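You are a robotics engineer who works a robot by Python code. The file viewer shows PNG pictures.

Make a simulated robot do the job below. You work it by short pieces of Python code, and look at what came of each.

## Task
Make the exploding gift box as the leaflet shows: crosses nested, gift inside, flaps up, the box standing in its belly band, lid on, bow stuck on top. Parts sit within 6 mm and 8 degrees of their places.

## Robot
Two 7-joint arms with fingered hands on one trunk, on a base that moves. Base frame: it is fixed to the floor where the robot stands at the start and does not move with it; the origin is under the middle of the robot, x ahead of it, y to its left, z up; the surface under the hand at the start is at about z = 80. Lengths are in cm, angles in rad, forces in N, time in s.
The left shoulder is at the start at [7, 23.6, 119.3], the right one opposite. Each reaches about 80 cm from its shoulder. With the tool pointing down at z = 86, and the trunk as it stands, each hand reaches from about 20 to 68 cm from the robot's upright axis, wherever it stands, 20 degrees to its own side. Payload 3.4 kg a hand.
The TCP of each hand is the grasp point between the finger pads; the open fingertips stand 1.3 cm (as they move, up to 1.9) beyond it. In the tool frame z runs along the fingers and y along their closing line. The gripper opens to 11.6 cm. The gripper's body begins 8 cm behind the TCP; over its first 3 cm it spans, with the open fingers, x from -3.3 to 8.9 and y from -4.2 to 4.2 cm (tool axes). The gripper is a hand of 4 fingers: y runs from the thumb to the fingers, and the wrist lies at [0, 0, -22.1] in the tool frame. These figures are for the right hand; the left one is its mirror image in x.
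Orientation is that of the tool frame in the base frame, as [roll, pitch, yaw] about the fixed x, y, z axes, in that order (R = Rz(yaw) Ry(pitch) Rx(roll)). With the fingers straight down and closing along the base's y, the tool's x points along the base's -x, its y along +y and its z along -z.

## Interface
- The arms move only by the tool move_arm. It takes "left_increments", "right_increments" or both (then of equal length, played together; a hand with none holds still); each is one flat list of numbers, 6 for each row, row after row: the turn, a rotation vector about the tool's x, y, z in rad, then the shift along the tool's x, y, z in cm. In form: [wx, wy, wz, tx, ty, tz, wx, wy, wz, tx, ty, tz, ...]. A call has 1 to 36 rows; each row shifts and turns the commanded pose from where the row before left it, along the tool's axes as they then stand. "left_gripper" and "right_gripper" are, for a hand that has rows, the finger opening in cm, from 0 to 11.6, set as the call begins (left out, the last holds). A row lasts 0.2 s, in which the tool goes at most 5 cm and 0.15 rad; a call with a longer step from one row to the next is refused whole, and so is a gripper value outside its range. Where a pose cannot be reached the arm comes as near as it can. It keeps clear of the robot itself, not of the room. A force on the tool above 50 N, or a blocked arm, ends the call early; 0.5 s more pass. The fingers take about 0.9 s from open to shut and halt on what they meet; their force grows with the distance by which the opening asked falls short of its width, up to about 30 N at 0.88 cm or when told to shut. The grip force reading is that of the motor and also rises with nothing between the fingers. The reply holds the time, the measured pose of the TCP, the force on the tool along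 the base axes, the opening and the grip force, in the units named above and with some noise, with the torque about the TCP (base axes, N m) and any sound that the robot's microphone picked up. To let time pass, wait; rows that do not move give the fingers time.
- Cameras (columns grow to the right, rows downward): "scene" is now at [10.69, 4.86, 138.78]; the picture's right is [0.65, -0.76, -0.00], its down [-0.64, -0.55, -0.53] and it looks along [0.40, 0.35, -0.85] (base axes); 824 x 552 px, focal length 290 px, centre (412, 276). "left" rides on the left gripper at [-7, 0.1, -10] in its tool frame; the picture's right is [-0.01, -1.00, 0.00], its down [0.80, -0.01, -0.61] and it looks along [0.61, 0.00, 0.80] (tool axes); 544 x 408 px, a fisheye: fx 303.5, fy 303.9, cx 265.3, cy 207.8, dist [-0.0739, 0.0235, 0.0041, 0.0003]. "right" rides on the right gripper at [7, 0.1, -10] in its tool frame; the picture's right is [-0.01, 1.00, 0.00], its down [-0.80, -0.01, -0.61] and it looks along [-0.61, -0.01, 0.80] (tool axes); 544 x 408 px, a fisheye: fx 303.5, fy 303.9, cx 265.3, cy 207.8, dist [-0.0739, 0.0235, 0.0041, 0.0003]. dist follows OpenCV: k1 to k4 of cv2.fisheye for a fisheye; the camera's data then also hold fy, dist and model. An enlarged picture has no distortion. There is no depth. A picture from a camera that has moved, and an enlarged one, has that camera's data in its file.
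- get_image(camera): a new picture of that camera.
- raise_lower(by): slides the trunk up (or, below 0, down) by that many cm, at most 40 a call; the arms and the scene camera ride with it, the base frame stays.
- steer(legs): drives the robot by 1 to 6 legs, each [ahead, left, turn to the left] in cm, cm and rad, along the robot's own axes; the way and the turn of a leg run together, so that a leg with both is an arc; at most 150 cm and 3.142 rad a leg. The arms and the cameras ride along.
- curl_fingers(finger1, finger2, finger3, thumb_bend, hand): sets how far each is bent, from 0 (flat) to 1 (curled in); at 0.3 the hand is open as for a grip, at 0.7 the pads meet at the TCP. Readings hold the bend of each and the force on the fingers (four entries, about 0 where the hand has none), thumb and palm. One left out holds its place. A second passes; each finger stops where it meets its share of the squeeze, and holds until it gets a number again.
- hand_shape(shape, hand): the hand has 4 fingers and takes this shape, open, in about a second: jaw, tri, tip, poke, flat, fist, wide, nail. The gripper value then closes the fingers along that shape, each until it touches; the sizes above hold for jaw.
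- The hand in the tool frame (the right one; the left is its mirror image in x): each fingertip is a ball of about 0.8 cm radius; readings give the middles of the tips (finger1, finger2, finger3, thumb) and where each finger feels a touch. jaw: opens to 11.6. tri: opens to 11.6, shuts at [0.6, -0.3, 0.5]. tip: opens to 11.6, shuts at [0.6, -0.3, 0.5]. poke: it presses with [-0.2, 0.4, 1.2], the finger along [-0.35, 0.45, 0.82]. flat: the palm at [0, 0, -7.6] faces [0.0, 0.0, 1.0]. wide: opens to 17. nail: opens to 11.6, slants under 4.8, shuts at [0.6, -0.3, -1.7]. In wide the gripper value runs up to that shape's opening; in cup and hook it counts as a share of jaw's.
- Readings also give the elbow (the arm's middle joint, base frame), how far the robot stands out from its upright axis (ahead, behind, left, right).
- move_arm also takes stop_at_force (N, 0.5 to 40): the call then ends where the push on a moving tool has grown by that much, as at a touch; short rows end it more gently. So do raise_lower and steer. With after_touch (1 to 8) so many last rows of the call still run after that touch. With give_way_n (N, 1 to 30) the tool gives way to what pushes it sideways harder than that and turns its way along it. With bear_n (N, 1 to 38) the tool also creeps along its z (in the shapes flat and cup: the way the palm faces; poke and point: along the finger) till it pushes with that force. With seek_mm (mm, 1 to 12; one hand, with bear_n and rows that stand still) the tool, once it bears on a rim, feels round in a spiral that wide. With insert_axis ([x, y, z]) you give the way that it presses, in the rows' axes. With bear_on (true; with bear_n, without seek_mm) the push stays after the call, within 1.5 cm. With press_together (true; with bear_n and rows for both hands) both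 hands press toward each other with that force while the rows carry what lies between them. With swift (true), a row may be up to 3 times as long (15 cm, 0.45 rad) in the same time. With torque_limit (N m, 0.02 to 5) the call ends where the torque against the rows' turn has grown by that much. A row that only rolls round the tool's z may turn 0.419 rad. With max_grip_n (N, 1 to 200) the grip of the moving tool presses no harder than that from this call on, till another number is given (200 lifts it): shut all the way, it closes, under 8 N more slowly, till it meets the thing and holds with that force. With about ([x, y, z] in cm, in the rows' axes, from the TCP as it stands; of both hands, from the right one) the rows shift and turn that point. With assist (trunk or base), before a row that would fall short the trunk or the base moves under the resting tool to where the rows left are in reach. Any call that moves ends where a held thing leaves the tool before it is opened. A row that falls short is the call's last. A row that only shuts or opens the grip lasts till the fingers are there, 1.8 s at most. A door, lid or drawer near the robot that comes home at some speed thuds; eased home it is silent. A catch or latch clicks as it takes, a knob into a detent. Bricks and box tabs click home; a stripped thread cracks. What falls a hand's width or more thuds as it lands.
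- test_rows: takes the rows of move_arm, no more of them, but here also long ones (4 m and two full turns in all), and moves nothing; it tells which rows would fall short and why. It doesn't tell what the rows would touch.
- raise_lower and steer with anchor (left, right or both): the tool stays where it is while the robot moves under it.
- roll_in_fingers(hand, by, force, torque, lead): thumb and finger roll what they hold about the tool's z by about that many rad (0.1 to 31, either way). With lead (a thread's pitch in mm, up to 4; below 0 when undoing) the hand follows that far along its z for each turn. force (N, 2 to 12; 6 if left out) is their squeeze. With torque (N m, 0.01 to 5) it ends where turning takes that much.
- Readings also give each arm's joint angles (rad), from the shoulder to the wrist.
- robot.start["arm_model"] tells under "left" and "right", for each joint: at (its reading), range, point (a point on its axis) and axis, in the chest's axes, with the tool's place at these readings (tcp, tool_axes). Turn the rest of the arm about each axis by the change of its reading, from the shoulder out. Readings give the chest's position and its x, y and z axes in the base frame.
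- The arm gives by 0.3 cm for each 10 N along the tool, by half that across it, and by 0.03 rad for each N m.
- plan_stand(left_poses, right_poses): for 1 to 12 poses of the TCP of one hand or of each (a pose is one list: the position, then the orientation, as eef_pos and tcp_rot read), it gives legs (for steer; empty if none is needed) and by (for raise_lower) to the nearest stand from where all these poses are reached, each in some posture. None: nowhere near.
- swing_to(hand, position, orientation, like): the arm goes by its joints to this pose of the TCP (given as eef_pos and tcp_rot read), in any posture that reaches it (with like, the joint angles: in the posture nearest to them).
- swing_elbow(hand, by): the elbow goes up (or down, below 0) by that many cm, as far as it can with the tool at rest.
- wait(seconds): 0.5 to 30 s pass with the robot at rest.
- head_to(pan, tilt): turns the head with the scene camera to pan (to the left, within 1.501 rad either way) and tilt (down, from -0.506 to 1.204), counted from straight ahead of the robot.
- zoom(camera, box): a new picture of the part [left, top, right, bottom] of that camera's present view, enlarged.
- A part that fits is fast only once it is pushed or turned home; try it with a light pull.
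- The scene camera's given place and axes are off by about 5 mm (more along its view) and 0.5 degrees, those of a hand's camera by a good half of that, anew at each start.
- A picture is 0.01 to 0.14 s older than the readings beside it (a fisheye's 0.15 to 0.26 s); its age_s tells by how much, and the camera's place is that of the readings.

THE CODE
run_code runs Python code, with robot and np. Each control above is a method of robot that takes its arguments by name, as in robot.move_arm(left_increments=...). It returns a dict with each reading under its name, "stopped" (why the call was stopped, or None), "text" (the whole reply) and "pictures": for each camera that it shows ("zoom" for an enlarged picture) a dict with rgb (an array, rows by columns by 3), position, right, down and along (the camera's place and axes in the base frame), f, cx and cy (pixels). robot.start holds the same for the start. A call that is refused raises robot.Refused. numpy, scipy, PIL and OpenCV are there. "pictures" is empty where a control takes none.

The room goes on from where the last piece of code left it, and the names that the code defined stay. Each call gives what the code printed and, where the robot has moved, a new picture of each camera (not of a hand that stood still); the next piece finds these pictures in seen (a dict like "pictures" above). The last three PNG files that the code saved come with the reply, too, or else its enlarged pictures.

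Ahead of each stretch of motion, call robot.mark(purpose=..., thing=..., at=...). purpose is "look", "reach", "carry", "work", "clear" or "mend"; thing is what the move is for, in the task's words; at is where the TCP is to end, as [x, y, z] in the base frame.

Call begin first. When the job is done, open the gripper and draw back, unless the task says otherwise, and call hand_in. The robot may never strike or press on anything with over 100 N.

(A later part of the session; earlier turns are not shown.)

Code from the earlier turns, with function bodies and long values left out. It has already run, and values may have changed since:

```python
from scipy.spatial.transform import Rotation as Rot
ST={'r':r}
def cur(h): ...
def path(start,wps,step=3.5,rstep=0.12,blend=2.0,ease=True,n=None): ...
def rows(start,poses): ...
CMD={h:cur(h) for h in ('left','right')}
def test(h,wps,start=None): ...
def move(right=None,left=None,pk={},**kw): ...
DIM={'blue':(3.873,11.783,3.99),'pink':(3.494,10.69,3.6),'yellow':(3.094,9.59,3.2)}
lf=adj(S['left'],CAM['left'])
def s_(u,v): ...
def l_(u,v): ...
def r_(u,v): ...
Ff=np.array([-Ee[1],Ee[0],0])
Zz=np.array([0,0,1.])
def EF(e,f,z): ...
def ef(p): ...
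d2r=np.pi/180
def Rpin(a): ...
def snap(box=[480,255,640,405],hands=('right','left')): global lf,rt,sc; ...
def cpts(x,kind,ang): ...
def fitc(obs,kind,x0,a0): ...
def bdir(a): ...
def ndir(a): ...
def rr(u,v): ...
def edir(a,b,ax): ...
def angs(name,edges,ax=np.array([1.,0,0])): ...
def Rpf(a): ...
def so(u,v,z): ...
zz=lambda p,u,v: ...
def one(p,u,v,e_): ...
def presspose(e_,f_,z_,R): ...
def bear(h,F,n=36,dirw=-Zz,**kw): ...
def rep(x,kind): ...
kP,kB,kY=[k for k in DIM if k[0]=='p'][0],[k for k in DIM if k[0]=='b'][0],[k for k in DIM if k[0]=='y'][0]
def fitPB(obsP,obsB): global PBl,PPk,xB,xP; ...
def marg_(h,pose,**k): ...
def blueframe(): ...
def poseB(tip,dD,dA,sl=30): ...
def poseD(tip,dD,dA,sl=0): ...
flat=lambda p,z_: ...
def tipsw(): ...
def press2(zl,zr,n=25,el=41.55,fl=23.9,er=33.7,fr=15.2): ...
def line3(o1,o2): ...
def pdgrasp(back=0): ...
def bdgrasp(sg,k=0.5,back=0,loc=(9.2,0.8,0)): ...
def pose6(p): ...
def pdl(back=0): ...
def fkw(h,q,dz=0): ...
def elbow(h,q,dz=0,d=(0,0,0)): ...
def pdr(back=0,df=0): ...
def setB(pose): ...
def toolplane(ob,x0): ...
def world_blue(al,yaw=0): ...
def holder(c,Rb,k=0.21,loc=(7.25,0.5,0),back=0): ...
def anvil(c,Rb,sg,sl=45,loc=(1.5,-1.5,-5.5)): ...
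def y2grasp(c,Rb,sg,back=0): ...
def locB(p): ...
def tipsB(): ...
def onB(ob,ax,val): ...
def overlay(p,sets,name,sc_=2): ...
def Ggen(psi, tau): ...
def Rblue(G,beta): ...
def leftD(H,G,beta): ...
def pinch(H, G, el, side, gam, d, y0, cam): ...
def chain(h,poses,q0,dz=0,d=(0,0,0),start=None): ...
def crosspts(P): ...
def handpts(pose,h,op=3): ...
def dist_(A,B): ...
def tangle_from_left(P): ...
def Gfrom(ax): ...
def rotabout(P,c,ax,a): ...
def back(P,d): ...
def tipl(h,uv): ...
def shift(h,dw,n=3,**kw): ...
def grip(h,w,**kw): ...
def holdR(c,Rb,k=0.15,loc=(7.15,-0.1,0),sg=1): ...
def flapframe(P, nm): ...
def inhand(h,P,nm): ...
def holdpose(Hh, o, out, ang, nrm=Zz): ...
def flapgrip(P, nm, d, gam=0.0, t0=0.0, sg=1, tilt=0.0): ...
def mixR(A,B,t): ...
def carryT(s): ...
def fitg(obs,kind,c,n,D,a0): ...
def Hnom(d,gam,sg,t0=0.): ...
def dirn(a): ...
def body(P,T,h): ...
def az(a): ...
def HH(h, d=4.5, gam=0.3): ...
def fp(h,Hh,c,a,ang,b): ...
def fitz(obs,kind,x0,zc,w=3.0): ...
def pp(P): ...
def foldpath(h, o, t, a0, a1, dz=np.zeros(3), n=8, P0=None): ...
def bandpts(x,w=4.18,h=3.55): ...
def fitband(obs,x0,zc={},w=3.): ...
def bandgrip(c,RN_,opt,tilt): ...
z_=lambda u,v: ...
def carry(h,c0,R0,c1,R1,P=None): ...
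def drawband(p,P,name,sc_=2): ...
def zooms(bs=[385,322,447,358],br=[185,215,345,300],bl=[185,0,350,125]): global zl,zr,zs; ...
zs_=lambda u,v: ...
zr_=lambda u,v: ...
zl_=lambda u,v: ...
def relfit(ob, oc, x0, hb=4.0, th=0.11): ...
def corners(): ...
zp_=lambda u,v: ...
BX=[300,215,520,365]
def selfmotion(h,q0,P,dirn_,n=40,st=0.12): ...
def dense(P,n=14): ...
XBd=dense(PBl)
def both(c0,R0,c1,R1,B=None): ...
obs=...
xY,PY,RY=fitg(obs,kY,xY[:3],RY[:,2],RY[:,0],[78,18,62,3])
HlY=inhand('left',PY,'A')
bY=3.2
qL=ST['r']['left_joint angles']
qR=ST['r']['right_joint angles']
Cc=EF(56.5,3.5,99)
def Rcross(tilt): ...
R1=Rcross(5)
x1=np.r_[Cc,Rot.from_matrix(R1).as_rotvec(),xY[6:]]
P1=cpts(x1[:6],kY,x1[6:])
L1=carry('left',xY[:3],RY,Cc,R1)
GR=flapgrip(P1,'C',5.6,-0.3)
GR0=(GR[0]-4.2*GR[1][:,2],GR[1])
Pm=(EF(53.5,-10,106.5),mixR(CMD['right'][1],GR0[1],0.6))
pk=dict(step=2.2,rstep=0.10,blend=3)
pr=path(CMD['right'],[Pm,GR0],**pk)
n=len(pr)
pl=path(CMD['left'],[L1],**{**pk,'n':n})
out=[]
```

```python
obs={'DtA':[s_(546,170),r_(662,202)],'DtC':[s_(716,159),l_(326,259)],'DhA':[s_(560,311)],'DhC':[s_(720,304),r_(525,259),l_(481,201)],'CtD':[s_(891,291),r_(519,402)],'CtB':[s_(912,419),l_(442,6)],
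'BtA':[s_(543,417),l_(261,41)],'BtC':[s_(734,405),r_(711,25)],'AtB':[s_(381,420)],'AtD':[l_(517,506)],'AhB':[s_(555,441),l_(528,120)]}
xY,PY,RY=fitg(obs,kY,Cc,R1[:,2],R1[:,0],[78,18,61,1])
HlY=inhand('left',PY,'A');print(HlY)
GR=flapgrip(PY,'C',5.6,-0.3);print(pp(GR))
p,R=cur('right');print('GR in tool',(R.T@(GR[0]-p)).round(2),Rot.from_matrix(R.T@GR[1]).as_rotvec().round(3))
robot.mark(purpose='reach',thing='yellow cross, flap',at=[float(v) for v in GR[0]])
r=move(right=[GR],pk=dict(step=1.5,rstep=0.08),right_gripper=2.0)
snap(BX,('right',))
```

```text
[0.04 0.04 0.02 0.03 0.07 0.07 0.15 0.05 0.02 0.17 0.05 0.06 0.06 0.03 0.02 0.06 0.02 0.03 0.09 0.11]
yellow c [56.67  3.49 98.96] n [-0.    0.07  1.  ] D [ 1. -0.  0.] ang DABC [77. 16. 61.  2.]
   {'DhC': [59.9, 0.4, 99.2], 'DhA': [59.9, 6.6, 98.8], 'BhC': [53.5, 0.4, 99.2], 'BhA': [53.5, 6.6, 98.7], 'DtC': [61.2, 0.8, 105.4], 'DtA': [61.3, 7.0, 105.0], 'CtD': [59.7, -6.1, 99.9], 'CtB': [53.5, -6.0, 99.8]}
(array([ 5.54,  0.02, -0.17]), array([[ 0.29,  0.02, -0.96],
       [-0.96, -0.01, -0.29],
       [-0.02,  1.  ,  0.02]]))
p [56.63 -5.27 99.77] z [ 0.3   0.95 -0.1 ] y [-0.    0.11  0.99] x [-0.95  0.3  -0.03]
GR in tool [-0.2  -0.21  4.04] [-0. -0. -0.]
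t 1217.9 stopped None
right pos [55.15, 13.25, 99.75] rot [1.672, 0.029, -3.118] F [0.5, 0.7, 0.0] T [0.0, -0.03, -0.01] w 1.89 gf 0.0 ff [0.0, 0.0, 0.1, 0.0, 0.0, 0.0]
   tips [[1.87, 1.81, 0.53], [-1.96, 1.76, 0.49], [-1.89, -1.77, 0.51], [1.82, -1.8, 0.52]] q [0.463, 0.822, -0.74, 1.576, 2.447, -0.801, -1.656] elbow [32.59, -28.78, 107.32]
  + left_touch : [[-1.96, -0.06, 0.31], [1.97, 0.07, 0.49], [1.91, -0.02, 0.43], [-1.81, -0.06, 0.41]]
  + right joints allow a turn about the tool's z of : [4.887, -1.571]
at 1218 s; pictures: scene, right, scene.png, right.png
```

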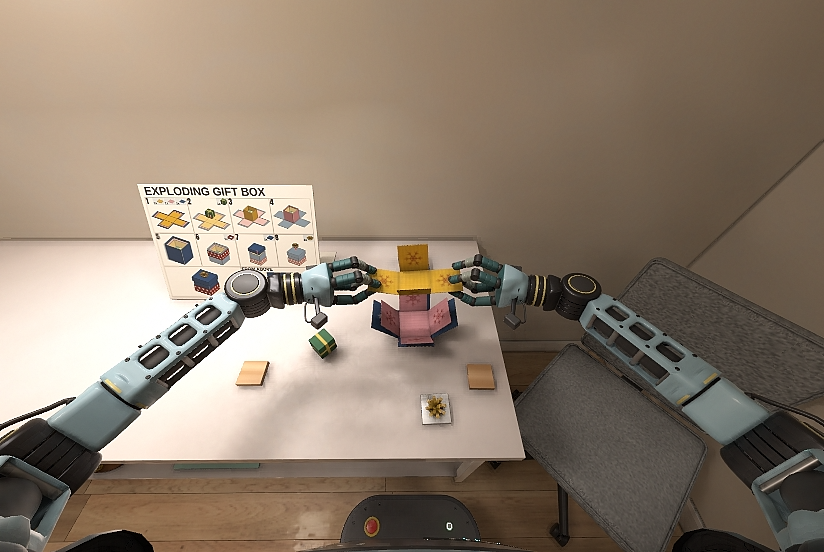

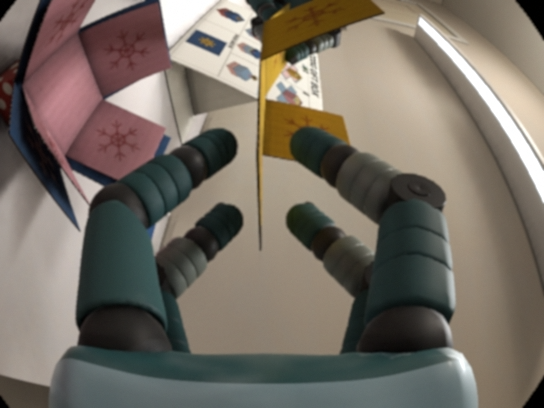

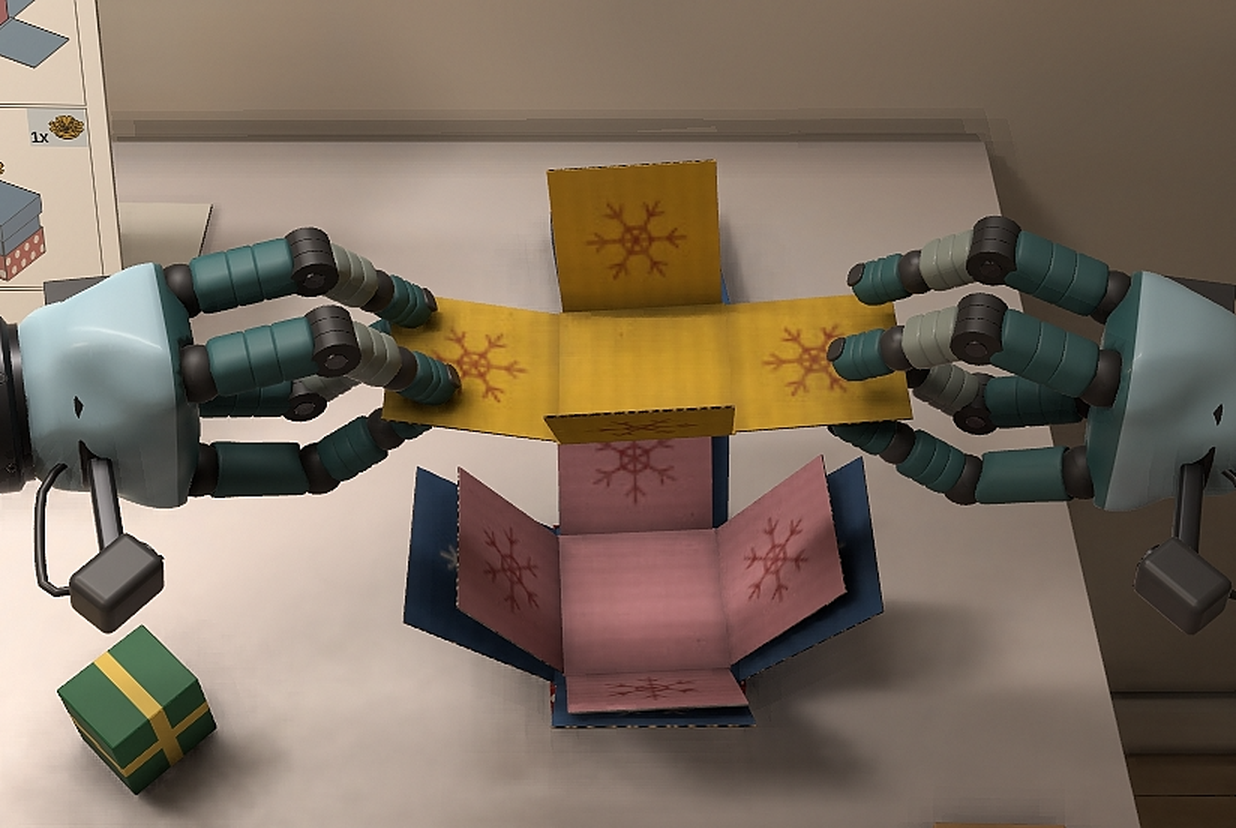

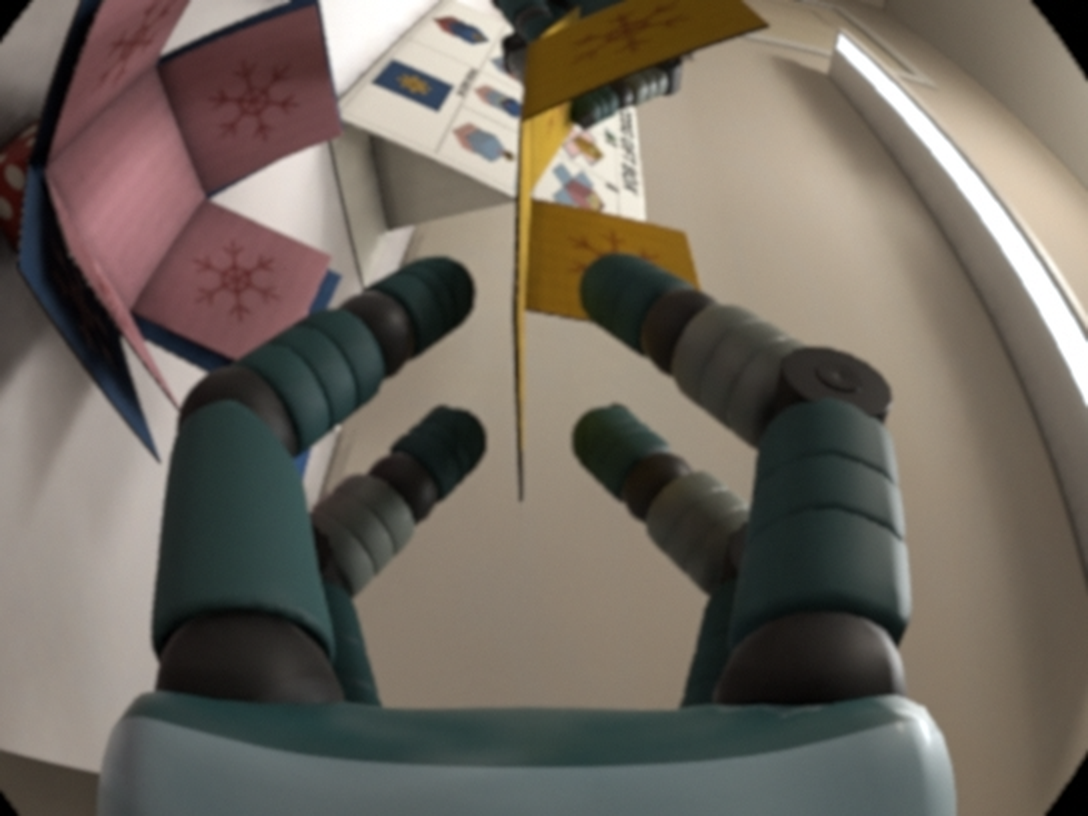

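```python
robot.mark(purpose='work',thing='yellow cross, flap',at=[float(v) for v in GR[0]])
r=grip('right',0,max_grip_n=14);print(r['right_touch'],r['left_force'])
robot.wait(seconds=0.5)
snap(BX,('right','left'))
```

```text
right w 0.0 [13.6, 12.5, 11.7, 0.0, 14.3, 0.1] F [-0.1, 0.9, 0.0] None
[[1.95, 0.29, 0.49], [-1.87, 0.14, 0.4], [-1.94, -0.05, 0.28], [1.76, 0.03, 0.36]] [0.5, -0.9, 1.1]
at 1220 s; pictures: scene, right, scene.png, right.png, left.png
```

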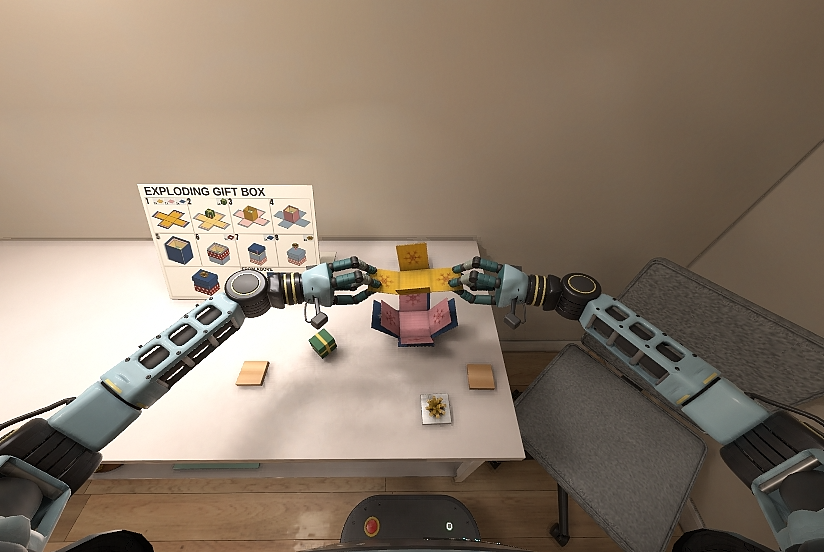

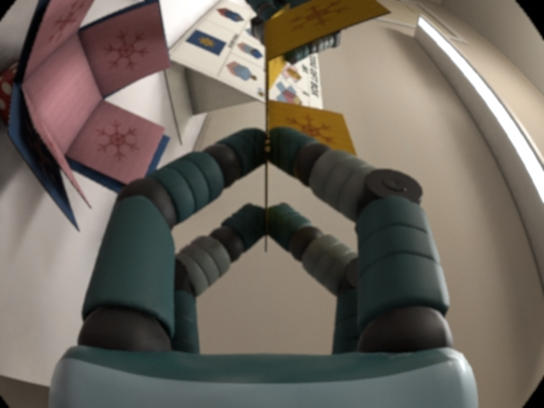

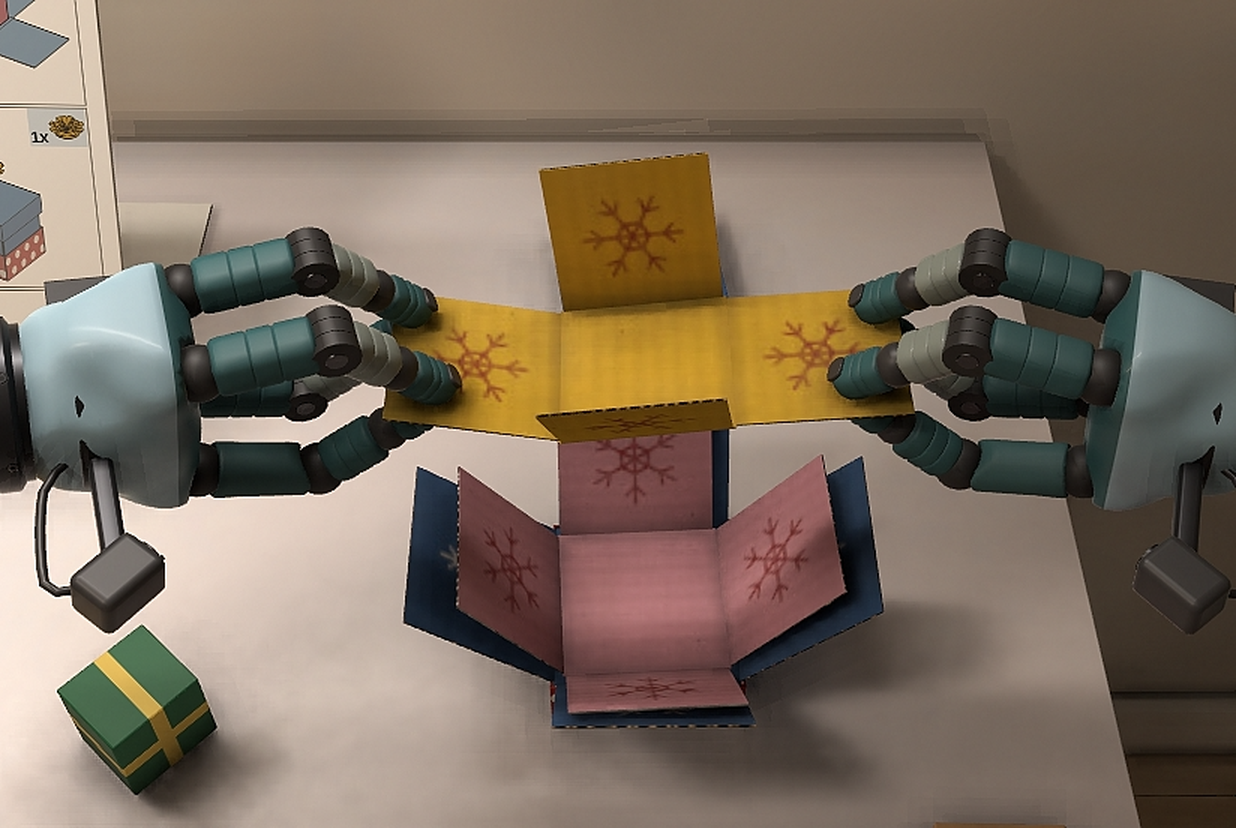

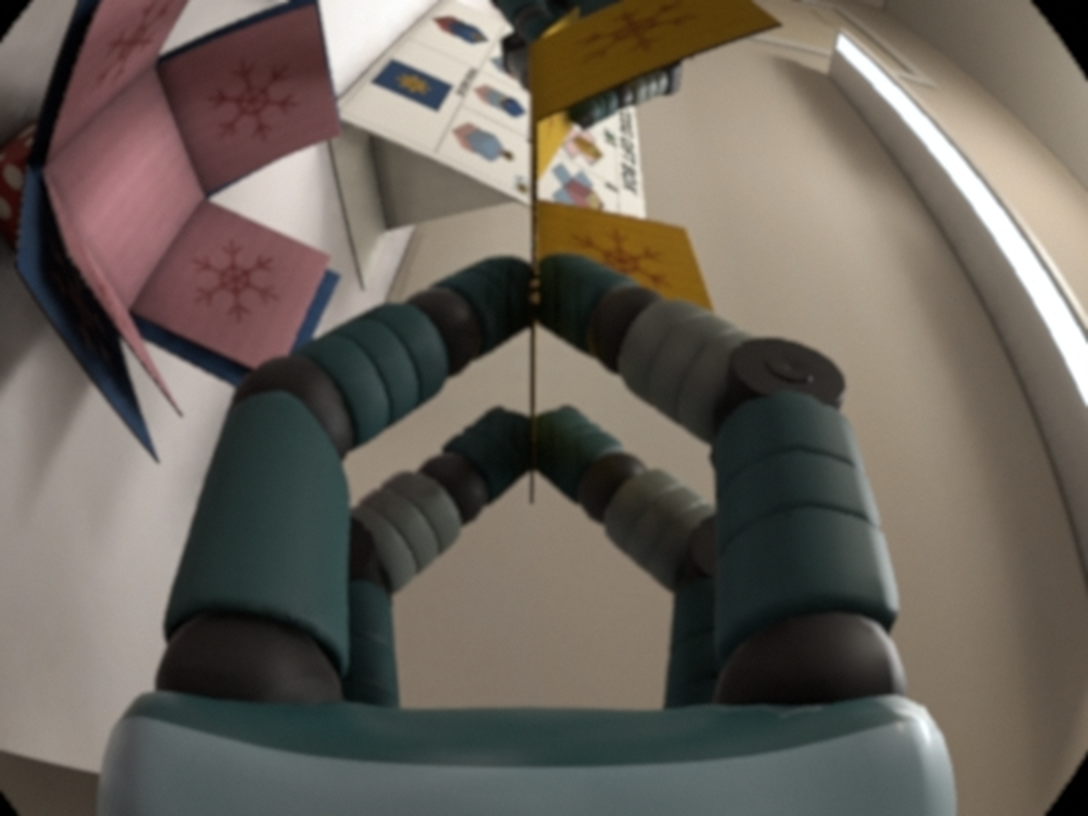

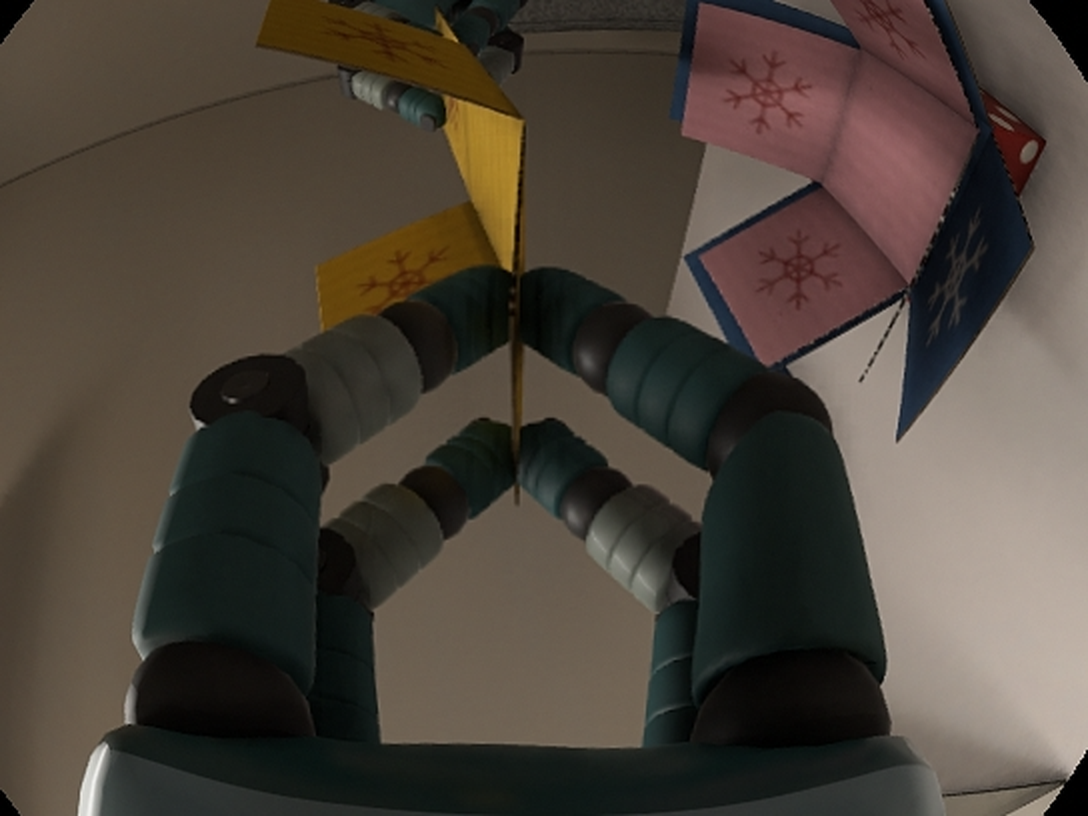

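```python
obs={'DtA':[s_(539,170),r_(684,226)],'DtC':[s_(708,153),l_(316,267)],'DhA':[s_(561,311)],'DhC':[s_(722,297),l_(470,202)],'CtD':[r_(532,503)],'CtB':[s_(914,415)],
'BtA':[s_(536,416),l_(257,45)],'BtC':[s_(728,399),r_(781,26)],'BhC':[s_(734,428),r_(533,117)],'AtB':[s_(383,420)],'AtD':[l_(517,506)],'AhB':[s_(556,441),l_(525,120)]}
xY,PY,RY=fitg(obs,kY,xY[:3],RY[:,2],RY[:,0],[77,18,61,0])
HlY=inhand('left',PY,'A');HrY=inhand('right',PY,'C');print(HlY,HrY)
def two(c,R,aA,aC):
    return {'left':holdpose(HlY,c+bY*R[:,1],R[:,1],aA*d2r,R[:,2]),'right':holdpose(HrY,c-bY*R[:,1],-R[:,1],aC*d2r,R[:,2])}
T=two(xY[:3],RY,xY[7]/d2r,xY[9]/d2r);print(pp(T['left']),'\n',pp(cur('left')),'\n',pp(T['right']),'\n',pp(cur('right')))
tl0=np.degrees(np.arcsin(RY[:,2]@Ff));print(tl0)
def seq(keys,n):
    out=[]
    for (k0,k1),m in zip(zip(keys[:-1],keys[1:]),n):
        for s in np.linspace(0,1,m+1)[1:]: out.append(np.array(k0)*(1-s)+np.array(k1)*s)
    return out
Rl=Rot.from_rotvec(az(0)*tl0*d2r).as_matrix()@RY   # levelled cross
def st(k): # k: aA,aC,tilt,dz
    return two(xY[:3]+Zz*k[3],Rot.from_rotvec(-az(0)*k[2]*d2r).as_matrix()@Rl,k[0],k[1])
k0=[xY[7]/d2r,xY[9]/d2r,tl0,0]
K1=seq([k0,[20,110,-4,0]],[10]);K2=seq([[20,110,-4,0],[65,65,0,0],[110,25,4,0]],[5,5]);K3=seq([[110,25,4,0],[72,72,0,0]],[5])
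KK=K1+K2+K3;S=[st(k) for k in KK]
cr=chain('right',[s['right'] for s in S],ST['r']['right_joint angles'],start=CMD['right']);cl=chain('left',[s['left'] for s in S],ST['r']['left_joint angles'],start=CMD['left'])
for k,s,a,b in zip(KK,S,cr,cl): print(k.round(0),round(dist_(handpts(s['right'],'right',0),handpts(s['left'],'left',0)),1),a,b)
```

```text
[0.04 0.1  0.02 0.03 0.07 0.01 0.11 0.09 0.   0.01 0.06 0.03 0.04 0.06 0.11 0.05 0.04 0.1  0.07]
yellow c [56.63  3.47 99.19] n [-0.    0.12  0.99] D [ 1. -0.  0.] ang DABC [77. 19. 61. -2.]
   {'DhC': [59.8, 0.4, 99.6], 'DhA': [59.8, 6.5, 98.8], 'BhC': [53.4, 0.4, 99.6], 'BhA': [53.4, 6.6, 98.8], 'DtC': [61.2, 1.1, 105.8], 'DtA': [61.2, 7.3, 105.0], 'CtD': [59.7, -6.1, 100.1], 'CtB': [53.5, -6.1, 100.1]}
(array([ 5.53, -0.04, -0.18]), array([[ 0.29,  0.02, -0.96],
       [-0.96, -0.01, -0.29],
       [-0.01,  1.  ,  0.02]])) (array([ 5.38, -0.1 , -0.23]), array([[-0.3 , -0.03, -0.95],
       [-0.96,  0.  ,  0.3 ],
       [-0.01,  1.  , -0.03]]))
p [56.69 12.1  99.77] z [ 0.29 -0.94 -0.18] y [ 0.01 -0.19  0.98] x [0.96 0.28 0.05] 
 p [56.69 12.1  99.77] z [ 0.29 -0.94 -0.18] y [ 0.01 -0.19  0.98] x [0.96 0.28 0.05] 
 p [56.51 -5.09 99.76] z [ 0.3   0.95 -0.1 ] y [0.   0.11 0.99] x [-0.95  0.3  -0.03] 
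 p [56.51 -5.09 99.76] z [ 0.3   0.95 -0.1 ] y [0.   0.11 0.99] x [-0.95  0.3  -0.03]
6.917596575780106
[19.  9.  6.  0.] 13.2 (0.61, 0.0, [0.6, 0.91, -0.85, 1.68, 2.25, -0.72, -1.44]) (0.67, 0.0, [0.44, 0.82, -0.69, 1.68, 2.19, -0.73, -1.43])
[19. 20.  5.  0.] 12.9 (0.74, 0.0, [0.76, 0.96, -0.97, 1.77, 2.01, -0.71, -1.16]) (0.69, 0.0, [0.46, 0.83, -0.71, 1.69, 2.17, -0.72, -1.4])
[19. 31.  4.  0.] 12.5 (0.68, 0.0, [0.91, 0.96, -1.05, 1.83, 1.75, -0.79, -0.89]) (0.72, 0.0, [0.48, 0.84, -0.72, 1.71, 2.14, -0.71, -1.37])
[19. 43.  3.  0.] 11.9 (0.65, 0.0, [1.04, 0.91, -1.11, 1.87, 1.54, -0.93, -0.68]) (0.74, 0.0, [0.5, 0.86, -0.74, 1.72, 2.12, -0.7, -1.34])
[19. 54.  1.  0.] 11.3 (0.64, 0.0, [1.16, 0.82, -1.17, 1.87, 1.4, -1.1, -0.54]) (0.77, 0.0, [0.52, 0.87, -0.76, 1.73, 2.09, -0.7, -1.3])
[20. 65.  0.  0.] 10.6 (0.67, 0.0, [1.27, 0.72, -1.23, 1.85, 1.31, -1.27, -0.45]) (0.77, 0.0, [0.54, 0.88, -0.77, 1.75, 2.07, -0.69, -1.27])
[20. 76. -1.  0.] 9.5 (0.58, 0.0, [1.36, 0.59, -1.3, 1.79, 1.25, -1.43, -0.39]) (0.75, 0.0, [0.56, 0.89, -0.79, 1.76, 2.04, -0.69, -1.23])
[20. 88. -2.  0.] 7.9 (0.43, 0.0, [1.44, 0.45, -1.38, 1.71, 1.2, -1.57, -0.37]) (0.74, 0.0, [0.58, 0.9, -0.81, 1.77, 2.01, -0.69, -1.2])
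[20. 99. -3.  0.] 6.2 (0.31, 0.0, [1.5, 0.3, -1.45, 1.6, 1.18, -1.7, -0.36]) (0.73, 0.0, [0.6, 0.91, -0.82, 1.78, 1.98, -0.69, -1.16])
[ 20. 110.  -4.   0.] 4.5 (0.3, 0.0, [1.65, 0.14, -1.66, 1.46, 1.28, -1.71, -0.34]) (0.72, 0.0, [0.63, 0.91, -0.84, 1.79, 1.95, -0.69, -1.12])
[ 29. 101.  -3.   0.] 5.0 (0.39, 0.0, [1.63, 0.27, -1.61, 1.57, 1.29, -1.62, -0.33]) (0.66, 0.0, [0.75, 0.93, -0.91, 1.85, 1.74, -0.74, -0.89])
[38. 92. -2.  0.] 5.1 (0.49, 0.0, [1.6, 0.4, -1.56, 1.67, 1.3, -1.52, -0.33]) (0.63, 0.0, [0.86, 0.9, -0.97, 1.88, 1.55, -0.85, -0.7])
[47. 83. -2.  0.] 5.1 (0.6, 0.0, [1.55, 0.53, -1.51, 1.75, 1.32, -1.41, -0.34]) (0.62, 0.0, [0.97, 0.85, -1.02, 1.9, 1.42, -0.99, -0.56])
[56. 74. -1.  0.] 5.1 (0.71, 0.0, [1.49, 0.64, -1.46, 1.81, 1.35, -1.29, -0.37]) (0.62, 0.0, [1.07, 0.78, -1.07, 1.89, 1.32, -1.14, -0.47])
[65. 65.  0.  0.] 5.1 (0.66, 0.0, [1.42, 0.75, -1.42, 1.85, 1.4, -1.15, -0.43]) (0.65, 0.0, [1.17, 0.69, -1.13, 1.86, 1.25, -1.29, -0.4])
[74. 57.  1.  0.] 4.9 (0.64, 0.0, [1.36, 0.83, -1.39, 1.87, 1.46, -1.03, -0.5]) (0.58, 0.0, [1.25, 0.59, -1.19, 1.81, 1.2, -1.42, -0.36])
[83. 49.  2.  0.] 4.6 (0.64, 0.0, [1.28, 0.9, -1.35, 1.87, 1.54, -0.91, -0.59]) (0.46, 0.0, [1.33, 0.48, -1.25, 1.74, 1.17, -1.55, -0.33])
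[92. 41.  2.  0.] 4.4 (0.65, 0.0, [1.19, 0.96, -1.31, 1.86, 1.66, -0.8, -0.72]) (0.35, 0.0, [1.39, 0.36, -1.32, 1.65, 1.14, -1.66, -0.32])
[101.  33.   3.   0.] 4.2 (0.67, 0.0, [1.09, 0.99, -1.26, 1.84, 1.81, -0.71, -0.88]) (0.3, 0.0, [1.5, 0.25, -1.44, 1.55, 1.18, -1.71, -0.31])
[110.  25.   4.   0.] 4.0 (0.71, 0.0, [0.96, 1.0, -1.17, 1.8, 1.99, -0.66, -1.08]) (0.3, 0.0, [1.63, 0.13, -1.62, 1.42, 1.28, -1.71, -0.3])
[102.  34.   3.   0.] 3.9 (0.67, 0.0, [1.09, 0.98, -1.24, 1.84, 1.77, -0.74, -0.84]) (0.37, 0.0, [1.61, 0.24, -1.58, 1.53, 1.29, -1.63, -0.28])
[95. 44.  2.  0.] 3.6 (0.64, 0.0, [1.19, 0.93, -1.29, 1.87, 1.59, -0.86, -0.66]) (0.45, 0.0, [1.58, 0.35, -1.53, 1.62, 1.29, -1.55, -0.27])
[87. 53.  2.  0.] 3.4 (0.64, 0.0, [1.29, 0.86, -1.33, 1.87, 1.47, -1.0, -0.53]) (0.54, 0.0, [1.54, 0.45, -1.49, 1.7, 1.3, -1.46, -0.28])
[80. 63.  1.  0.] 3.1 (0.66, 0.0, [1.38, 0.76, -1.37, 1.85, 1.39, -1.15, -0.45]) (0.64, 0.0, [1.5, 0.55, -1.45, 1.77, 1.32, -1.36, -0.29])
[72. 72.  0.  0.] 2.9 (0.7, 0.0, [1.45, 0.66, -1.42, 1.81, 1.34, -1.29, -0.39]) (0.69, 0.0, [1.45, 0.65, -1.42, 1.82, 1.34, -1.26, -0.32])
at 1220 s; pictures: none, as the robot has not moved
```

```python
def run2(Ks,**kw):
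    S=[st(k) for k in Ks];a={}
    for h in ('right','left'): a[h+'_increments']=rows(CMD[h],[s[h] for s in S])
    r=robot.move_arm(**a,**kw);ST['r']=r
    for h in ('right','left'):
        CMD[h]=S[-1][h] if not r['stopped'] else cur(h)
        print(h,'err',(ef(cur(h)[0])-ef(S[-1][h][0])).round(2),'F',r[h+'_force'],'ff',r[h+'_finger forces'],'q',r[h+'_joint angles'])
    print(r['clock'],r['stopped']);return r
def eseq(k0,k1,n):
    w=np.ones(n);w[0]=.5;w[-1]=.35;w[-2]=.75;s=np.cumsum(w)/w.sum();return [np.array(k0)*(1-x)+np.array(k1)*x for x in s]
kC=[20,110,-4,0];kA=[110,25,4,0]
robot.mark(purpose='work',thing='yellow cross, flap',at=[float(v) for v in st(kC)['right'][0]])
r=run2(eseq(k0,kC,19))
snap(BX,('right','left'))
```

```text
right err [-0.27  0.15  0.  ] F [-0.1, 0.4, 0.7] ff [14.4, 11.9, 12.0, 0.0, 14.0, 0.0] q [1.566, 0.155, -1.555, 1.482, 1.182, -1.787, -0.353]
left err [0.05 0.   0.09] F [-0.9, 0.0, 0.0] ff [10.6, 13.8, 13.3, 0.0, 11.2, 0.0] q [0.644, 0.925, -0.862, 1.806, 1.955, -0.674, -1.114]
1225.1 None
at 1225 s; pictures: scene, right, left, scene.png, right.png, left.png
```

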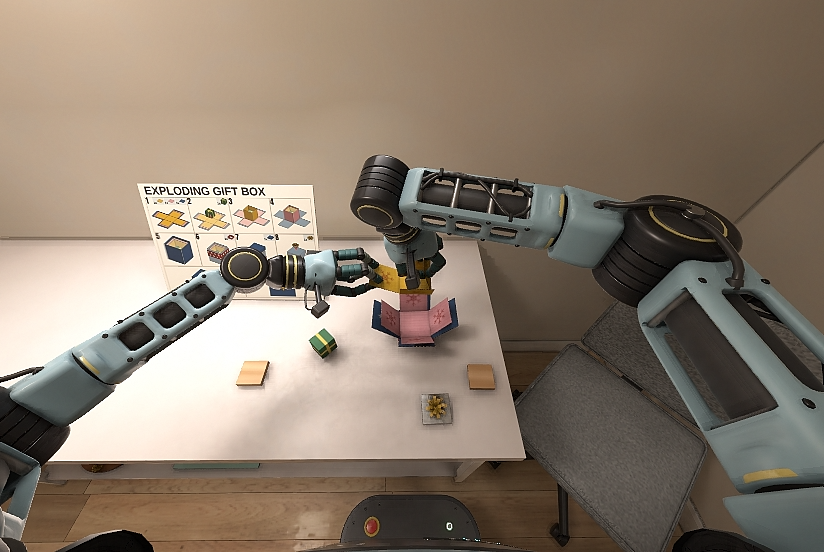

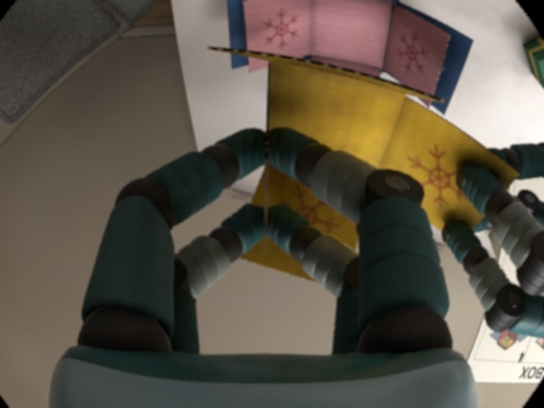

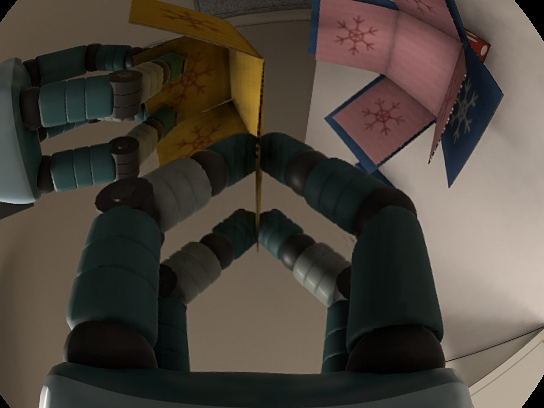

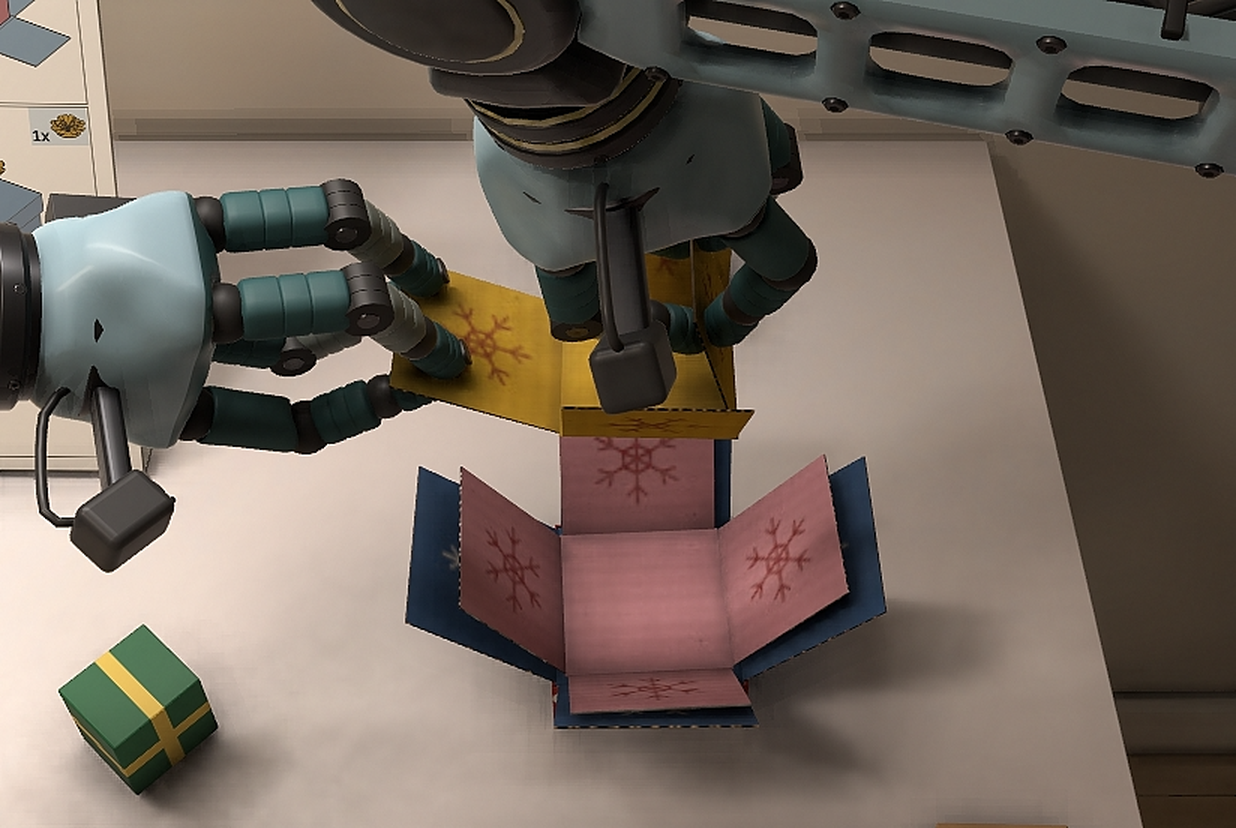

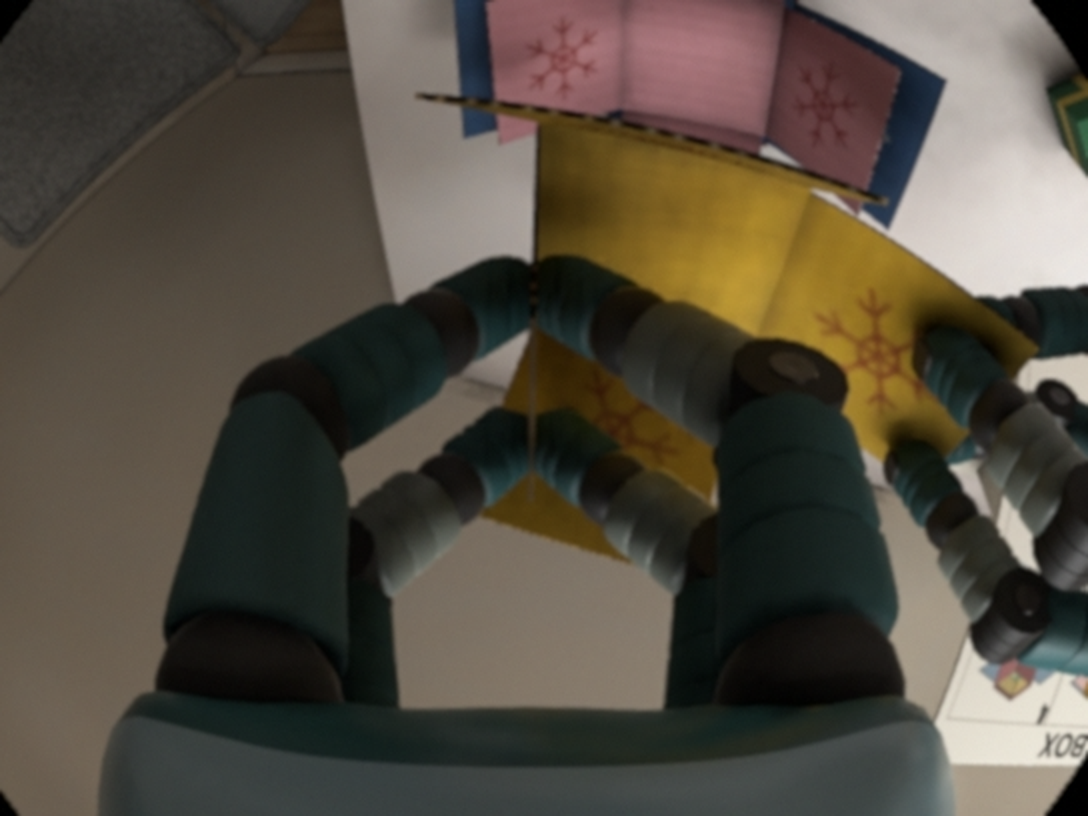

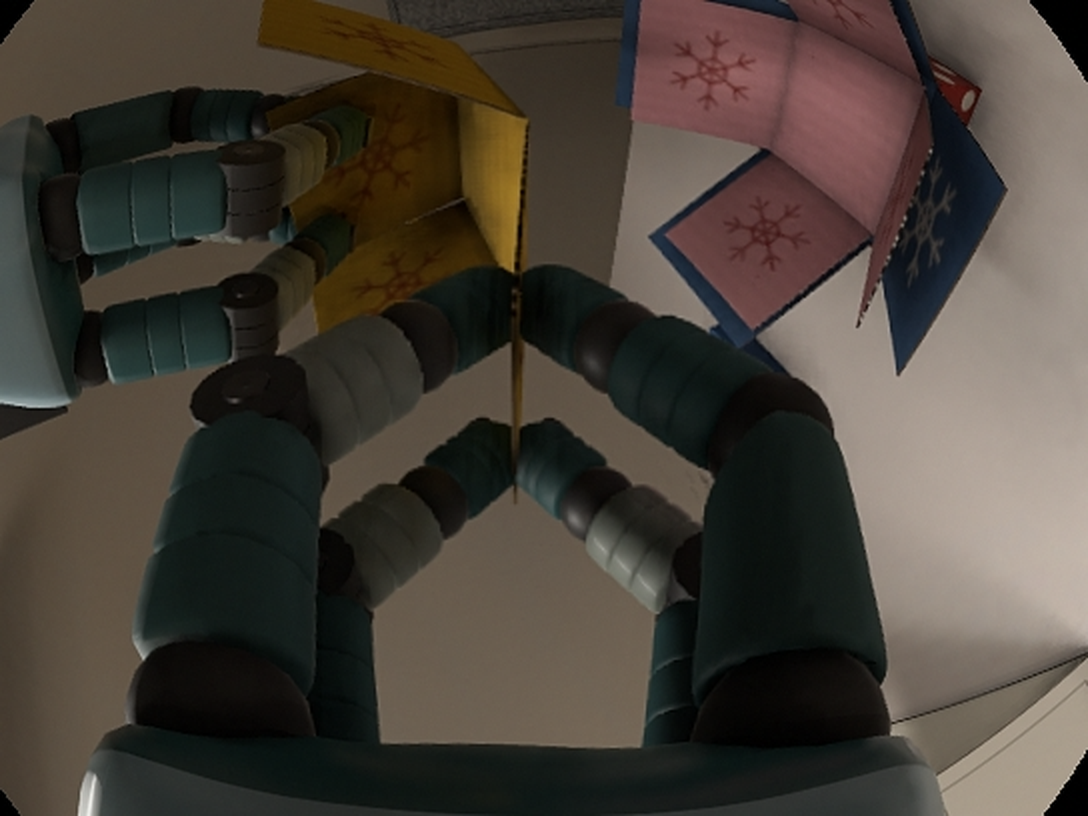

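```python
kA=[110,28,4,0];kF=[75,75,0,0]
robot.mark(purpose='work',thing='yellow cross, flap',at=[float(v) for v in st(kF)['left'][0]])
r=run2(eseq(kC,kA,18))
if not r['stopped']: r=run2(eseq(kA,kF,10))
robot.wait(seconds=0.5)
snap(BX,('right','left'))
```

```text
right err [-0.15  0.17 -0.08] F [0.1, 0.4, -0.2] ff [14.1, 11.9, 12.4, 0.0, 14.1, 0.0] q [0.92, 0.998, -1.098, 1.852, 1.836, -0.702, -0.939]
left err [ 0.01 -0.09 -0.04] F [-1.6, 0.2, 0.3] ff [10.0, 14.4, 13.6, 0.1, 11.3, 0.0] q [1.529, 0.127, -1.489, 1.44, 1.161, -1.805, -0.328]
1230.1 None
right err [-0.1   0.3  -0.02] F [0.6, 0.3, -0.4] ff [14.1, 11.9, 12.2, 0.1, 13.8, 0.1] q [1.4, 0.613, -1.351, 1.817, 1.276, -1.389, -0.365]
left err [-0.04  0.02  0.02] F [0.3, 1.1, 0.0] ff [10.5, 13.8, 13.8, 0.1, 10.4, 0.0] q [1.318, 0.578, -1.258, 1.808, 1.225, -1.424, -0.332]
1233.6 None
at 1234 s; pictures: scene, right, left, scene.png, right.png, left.png
```

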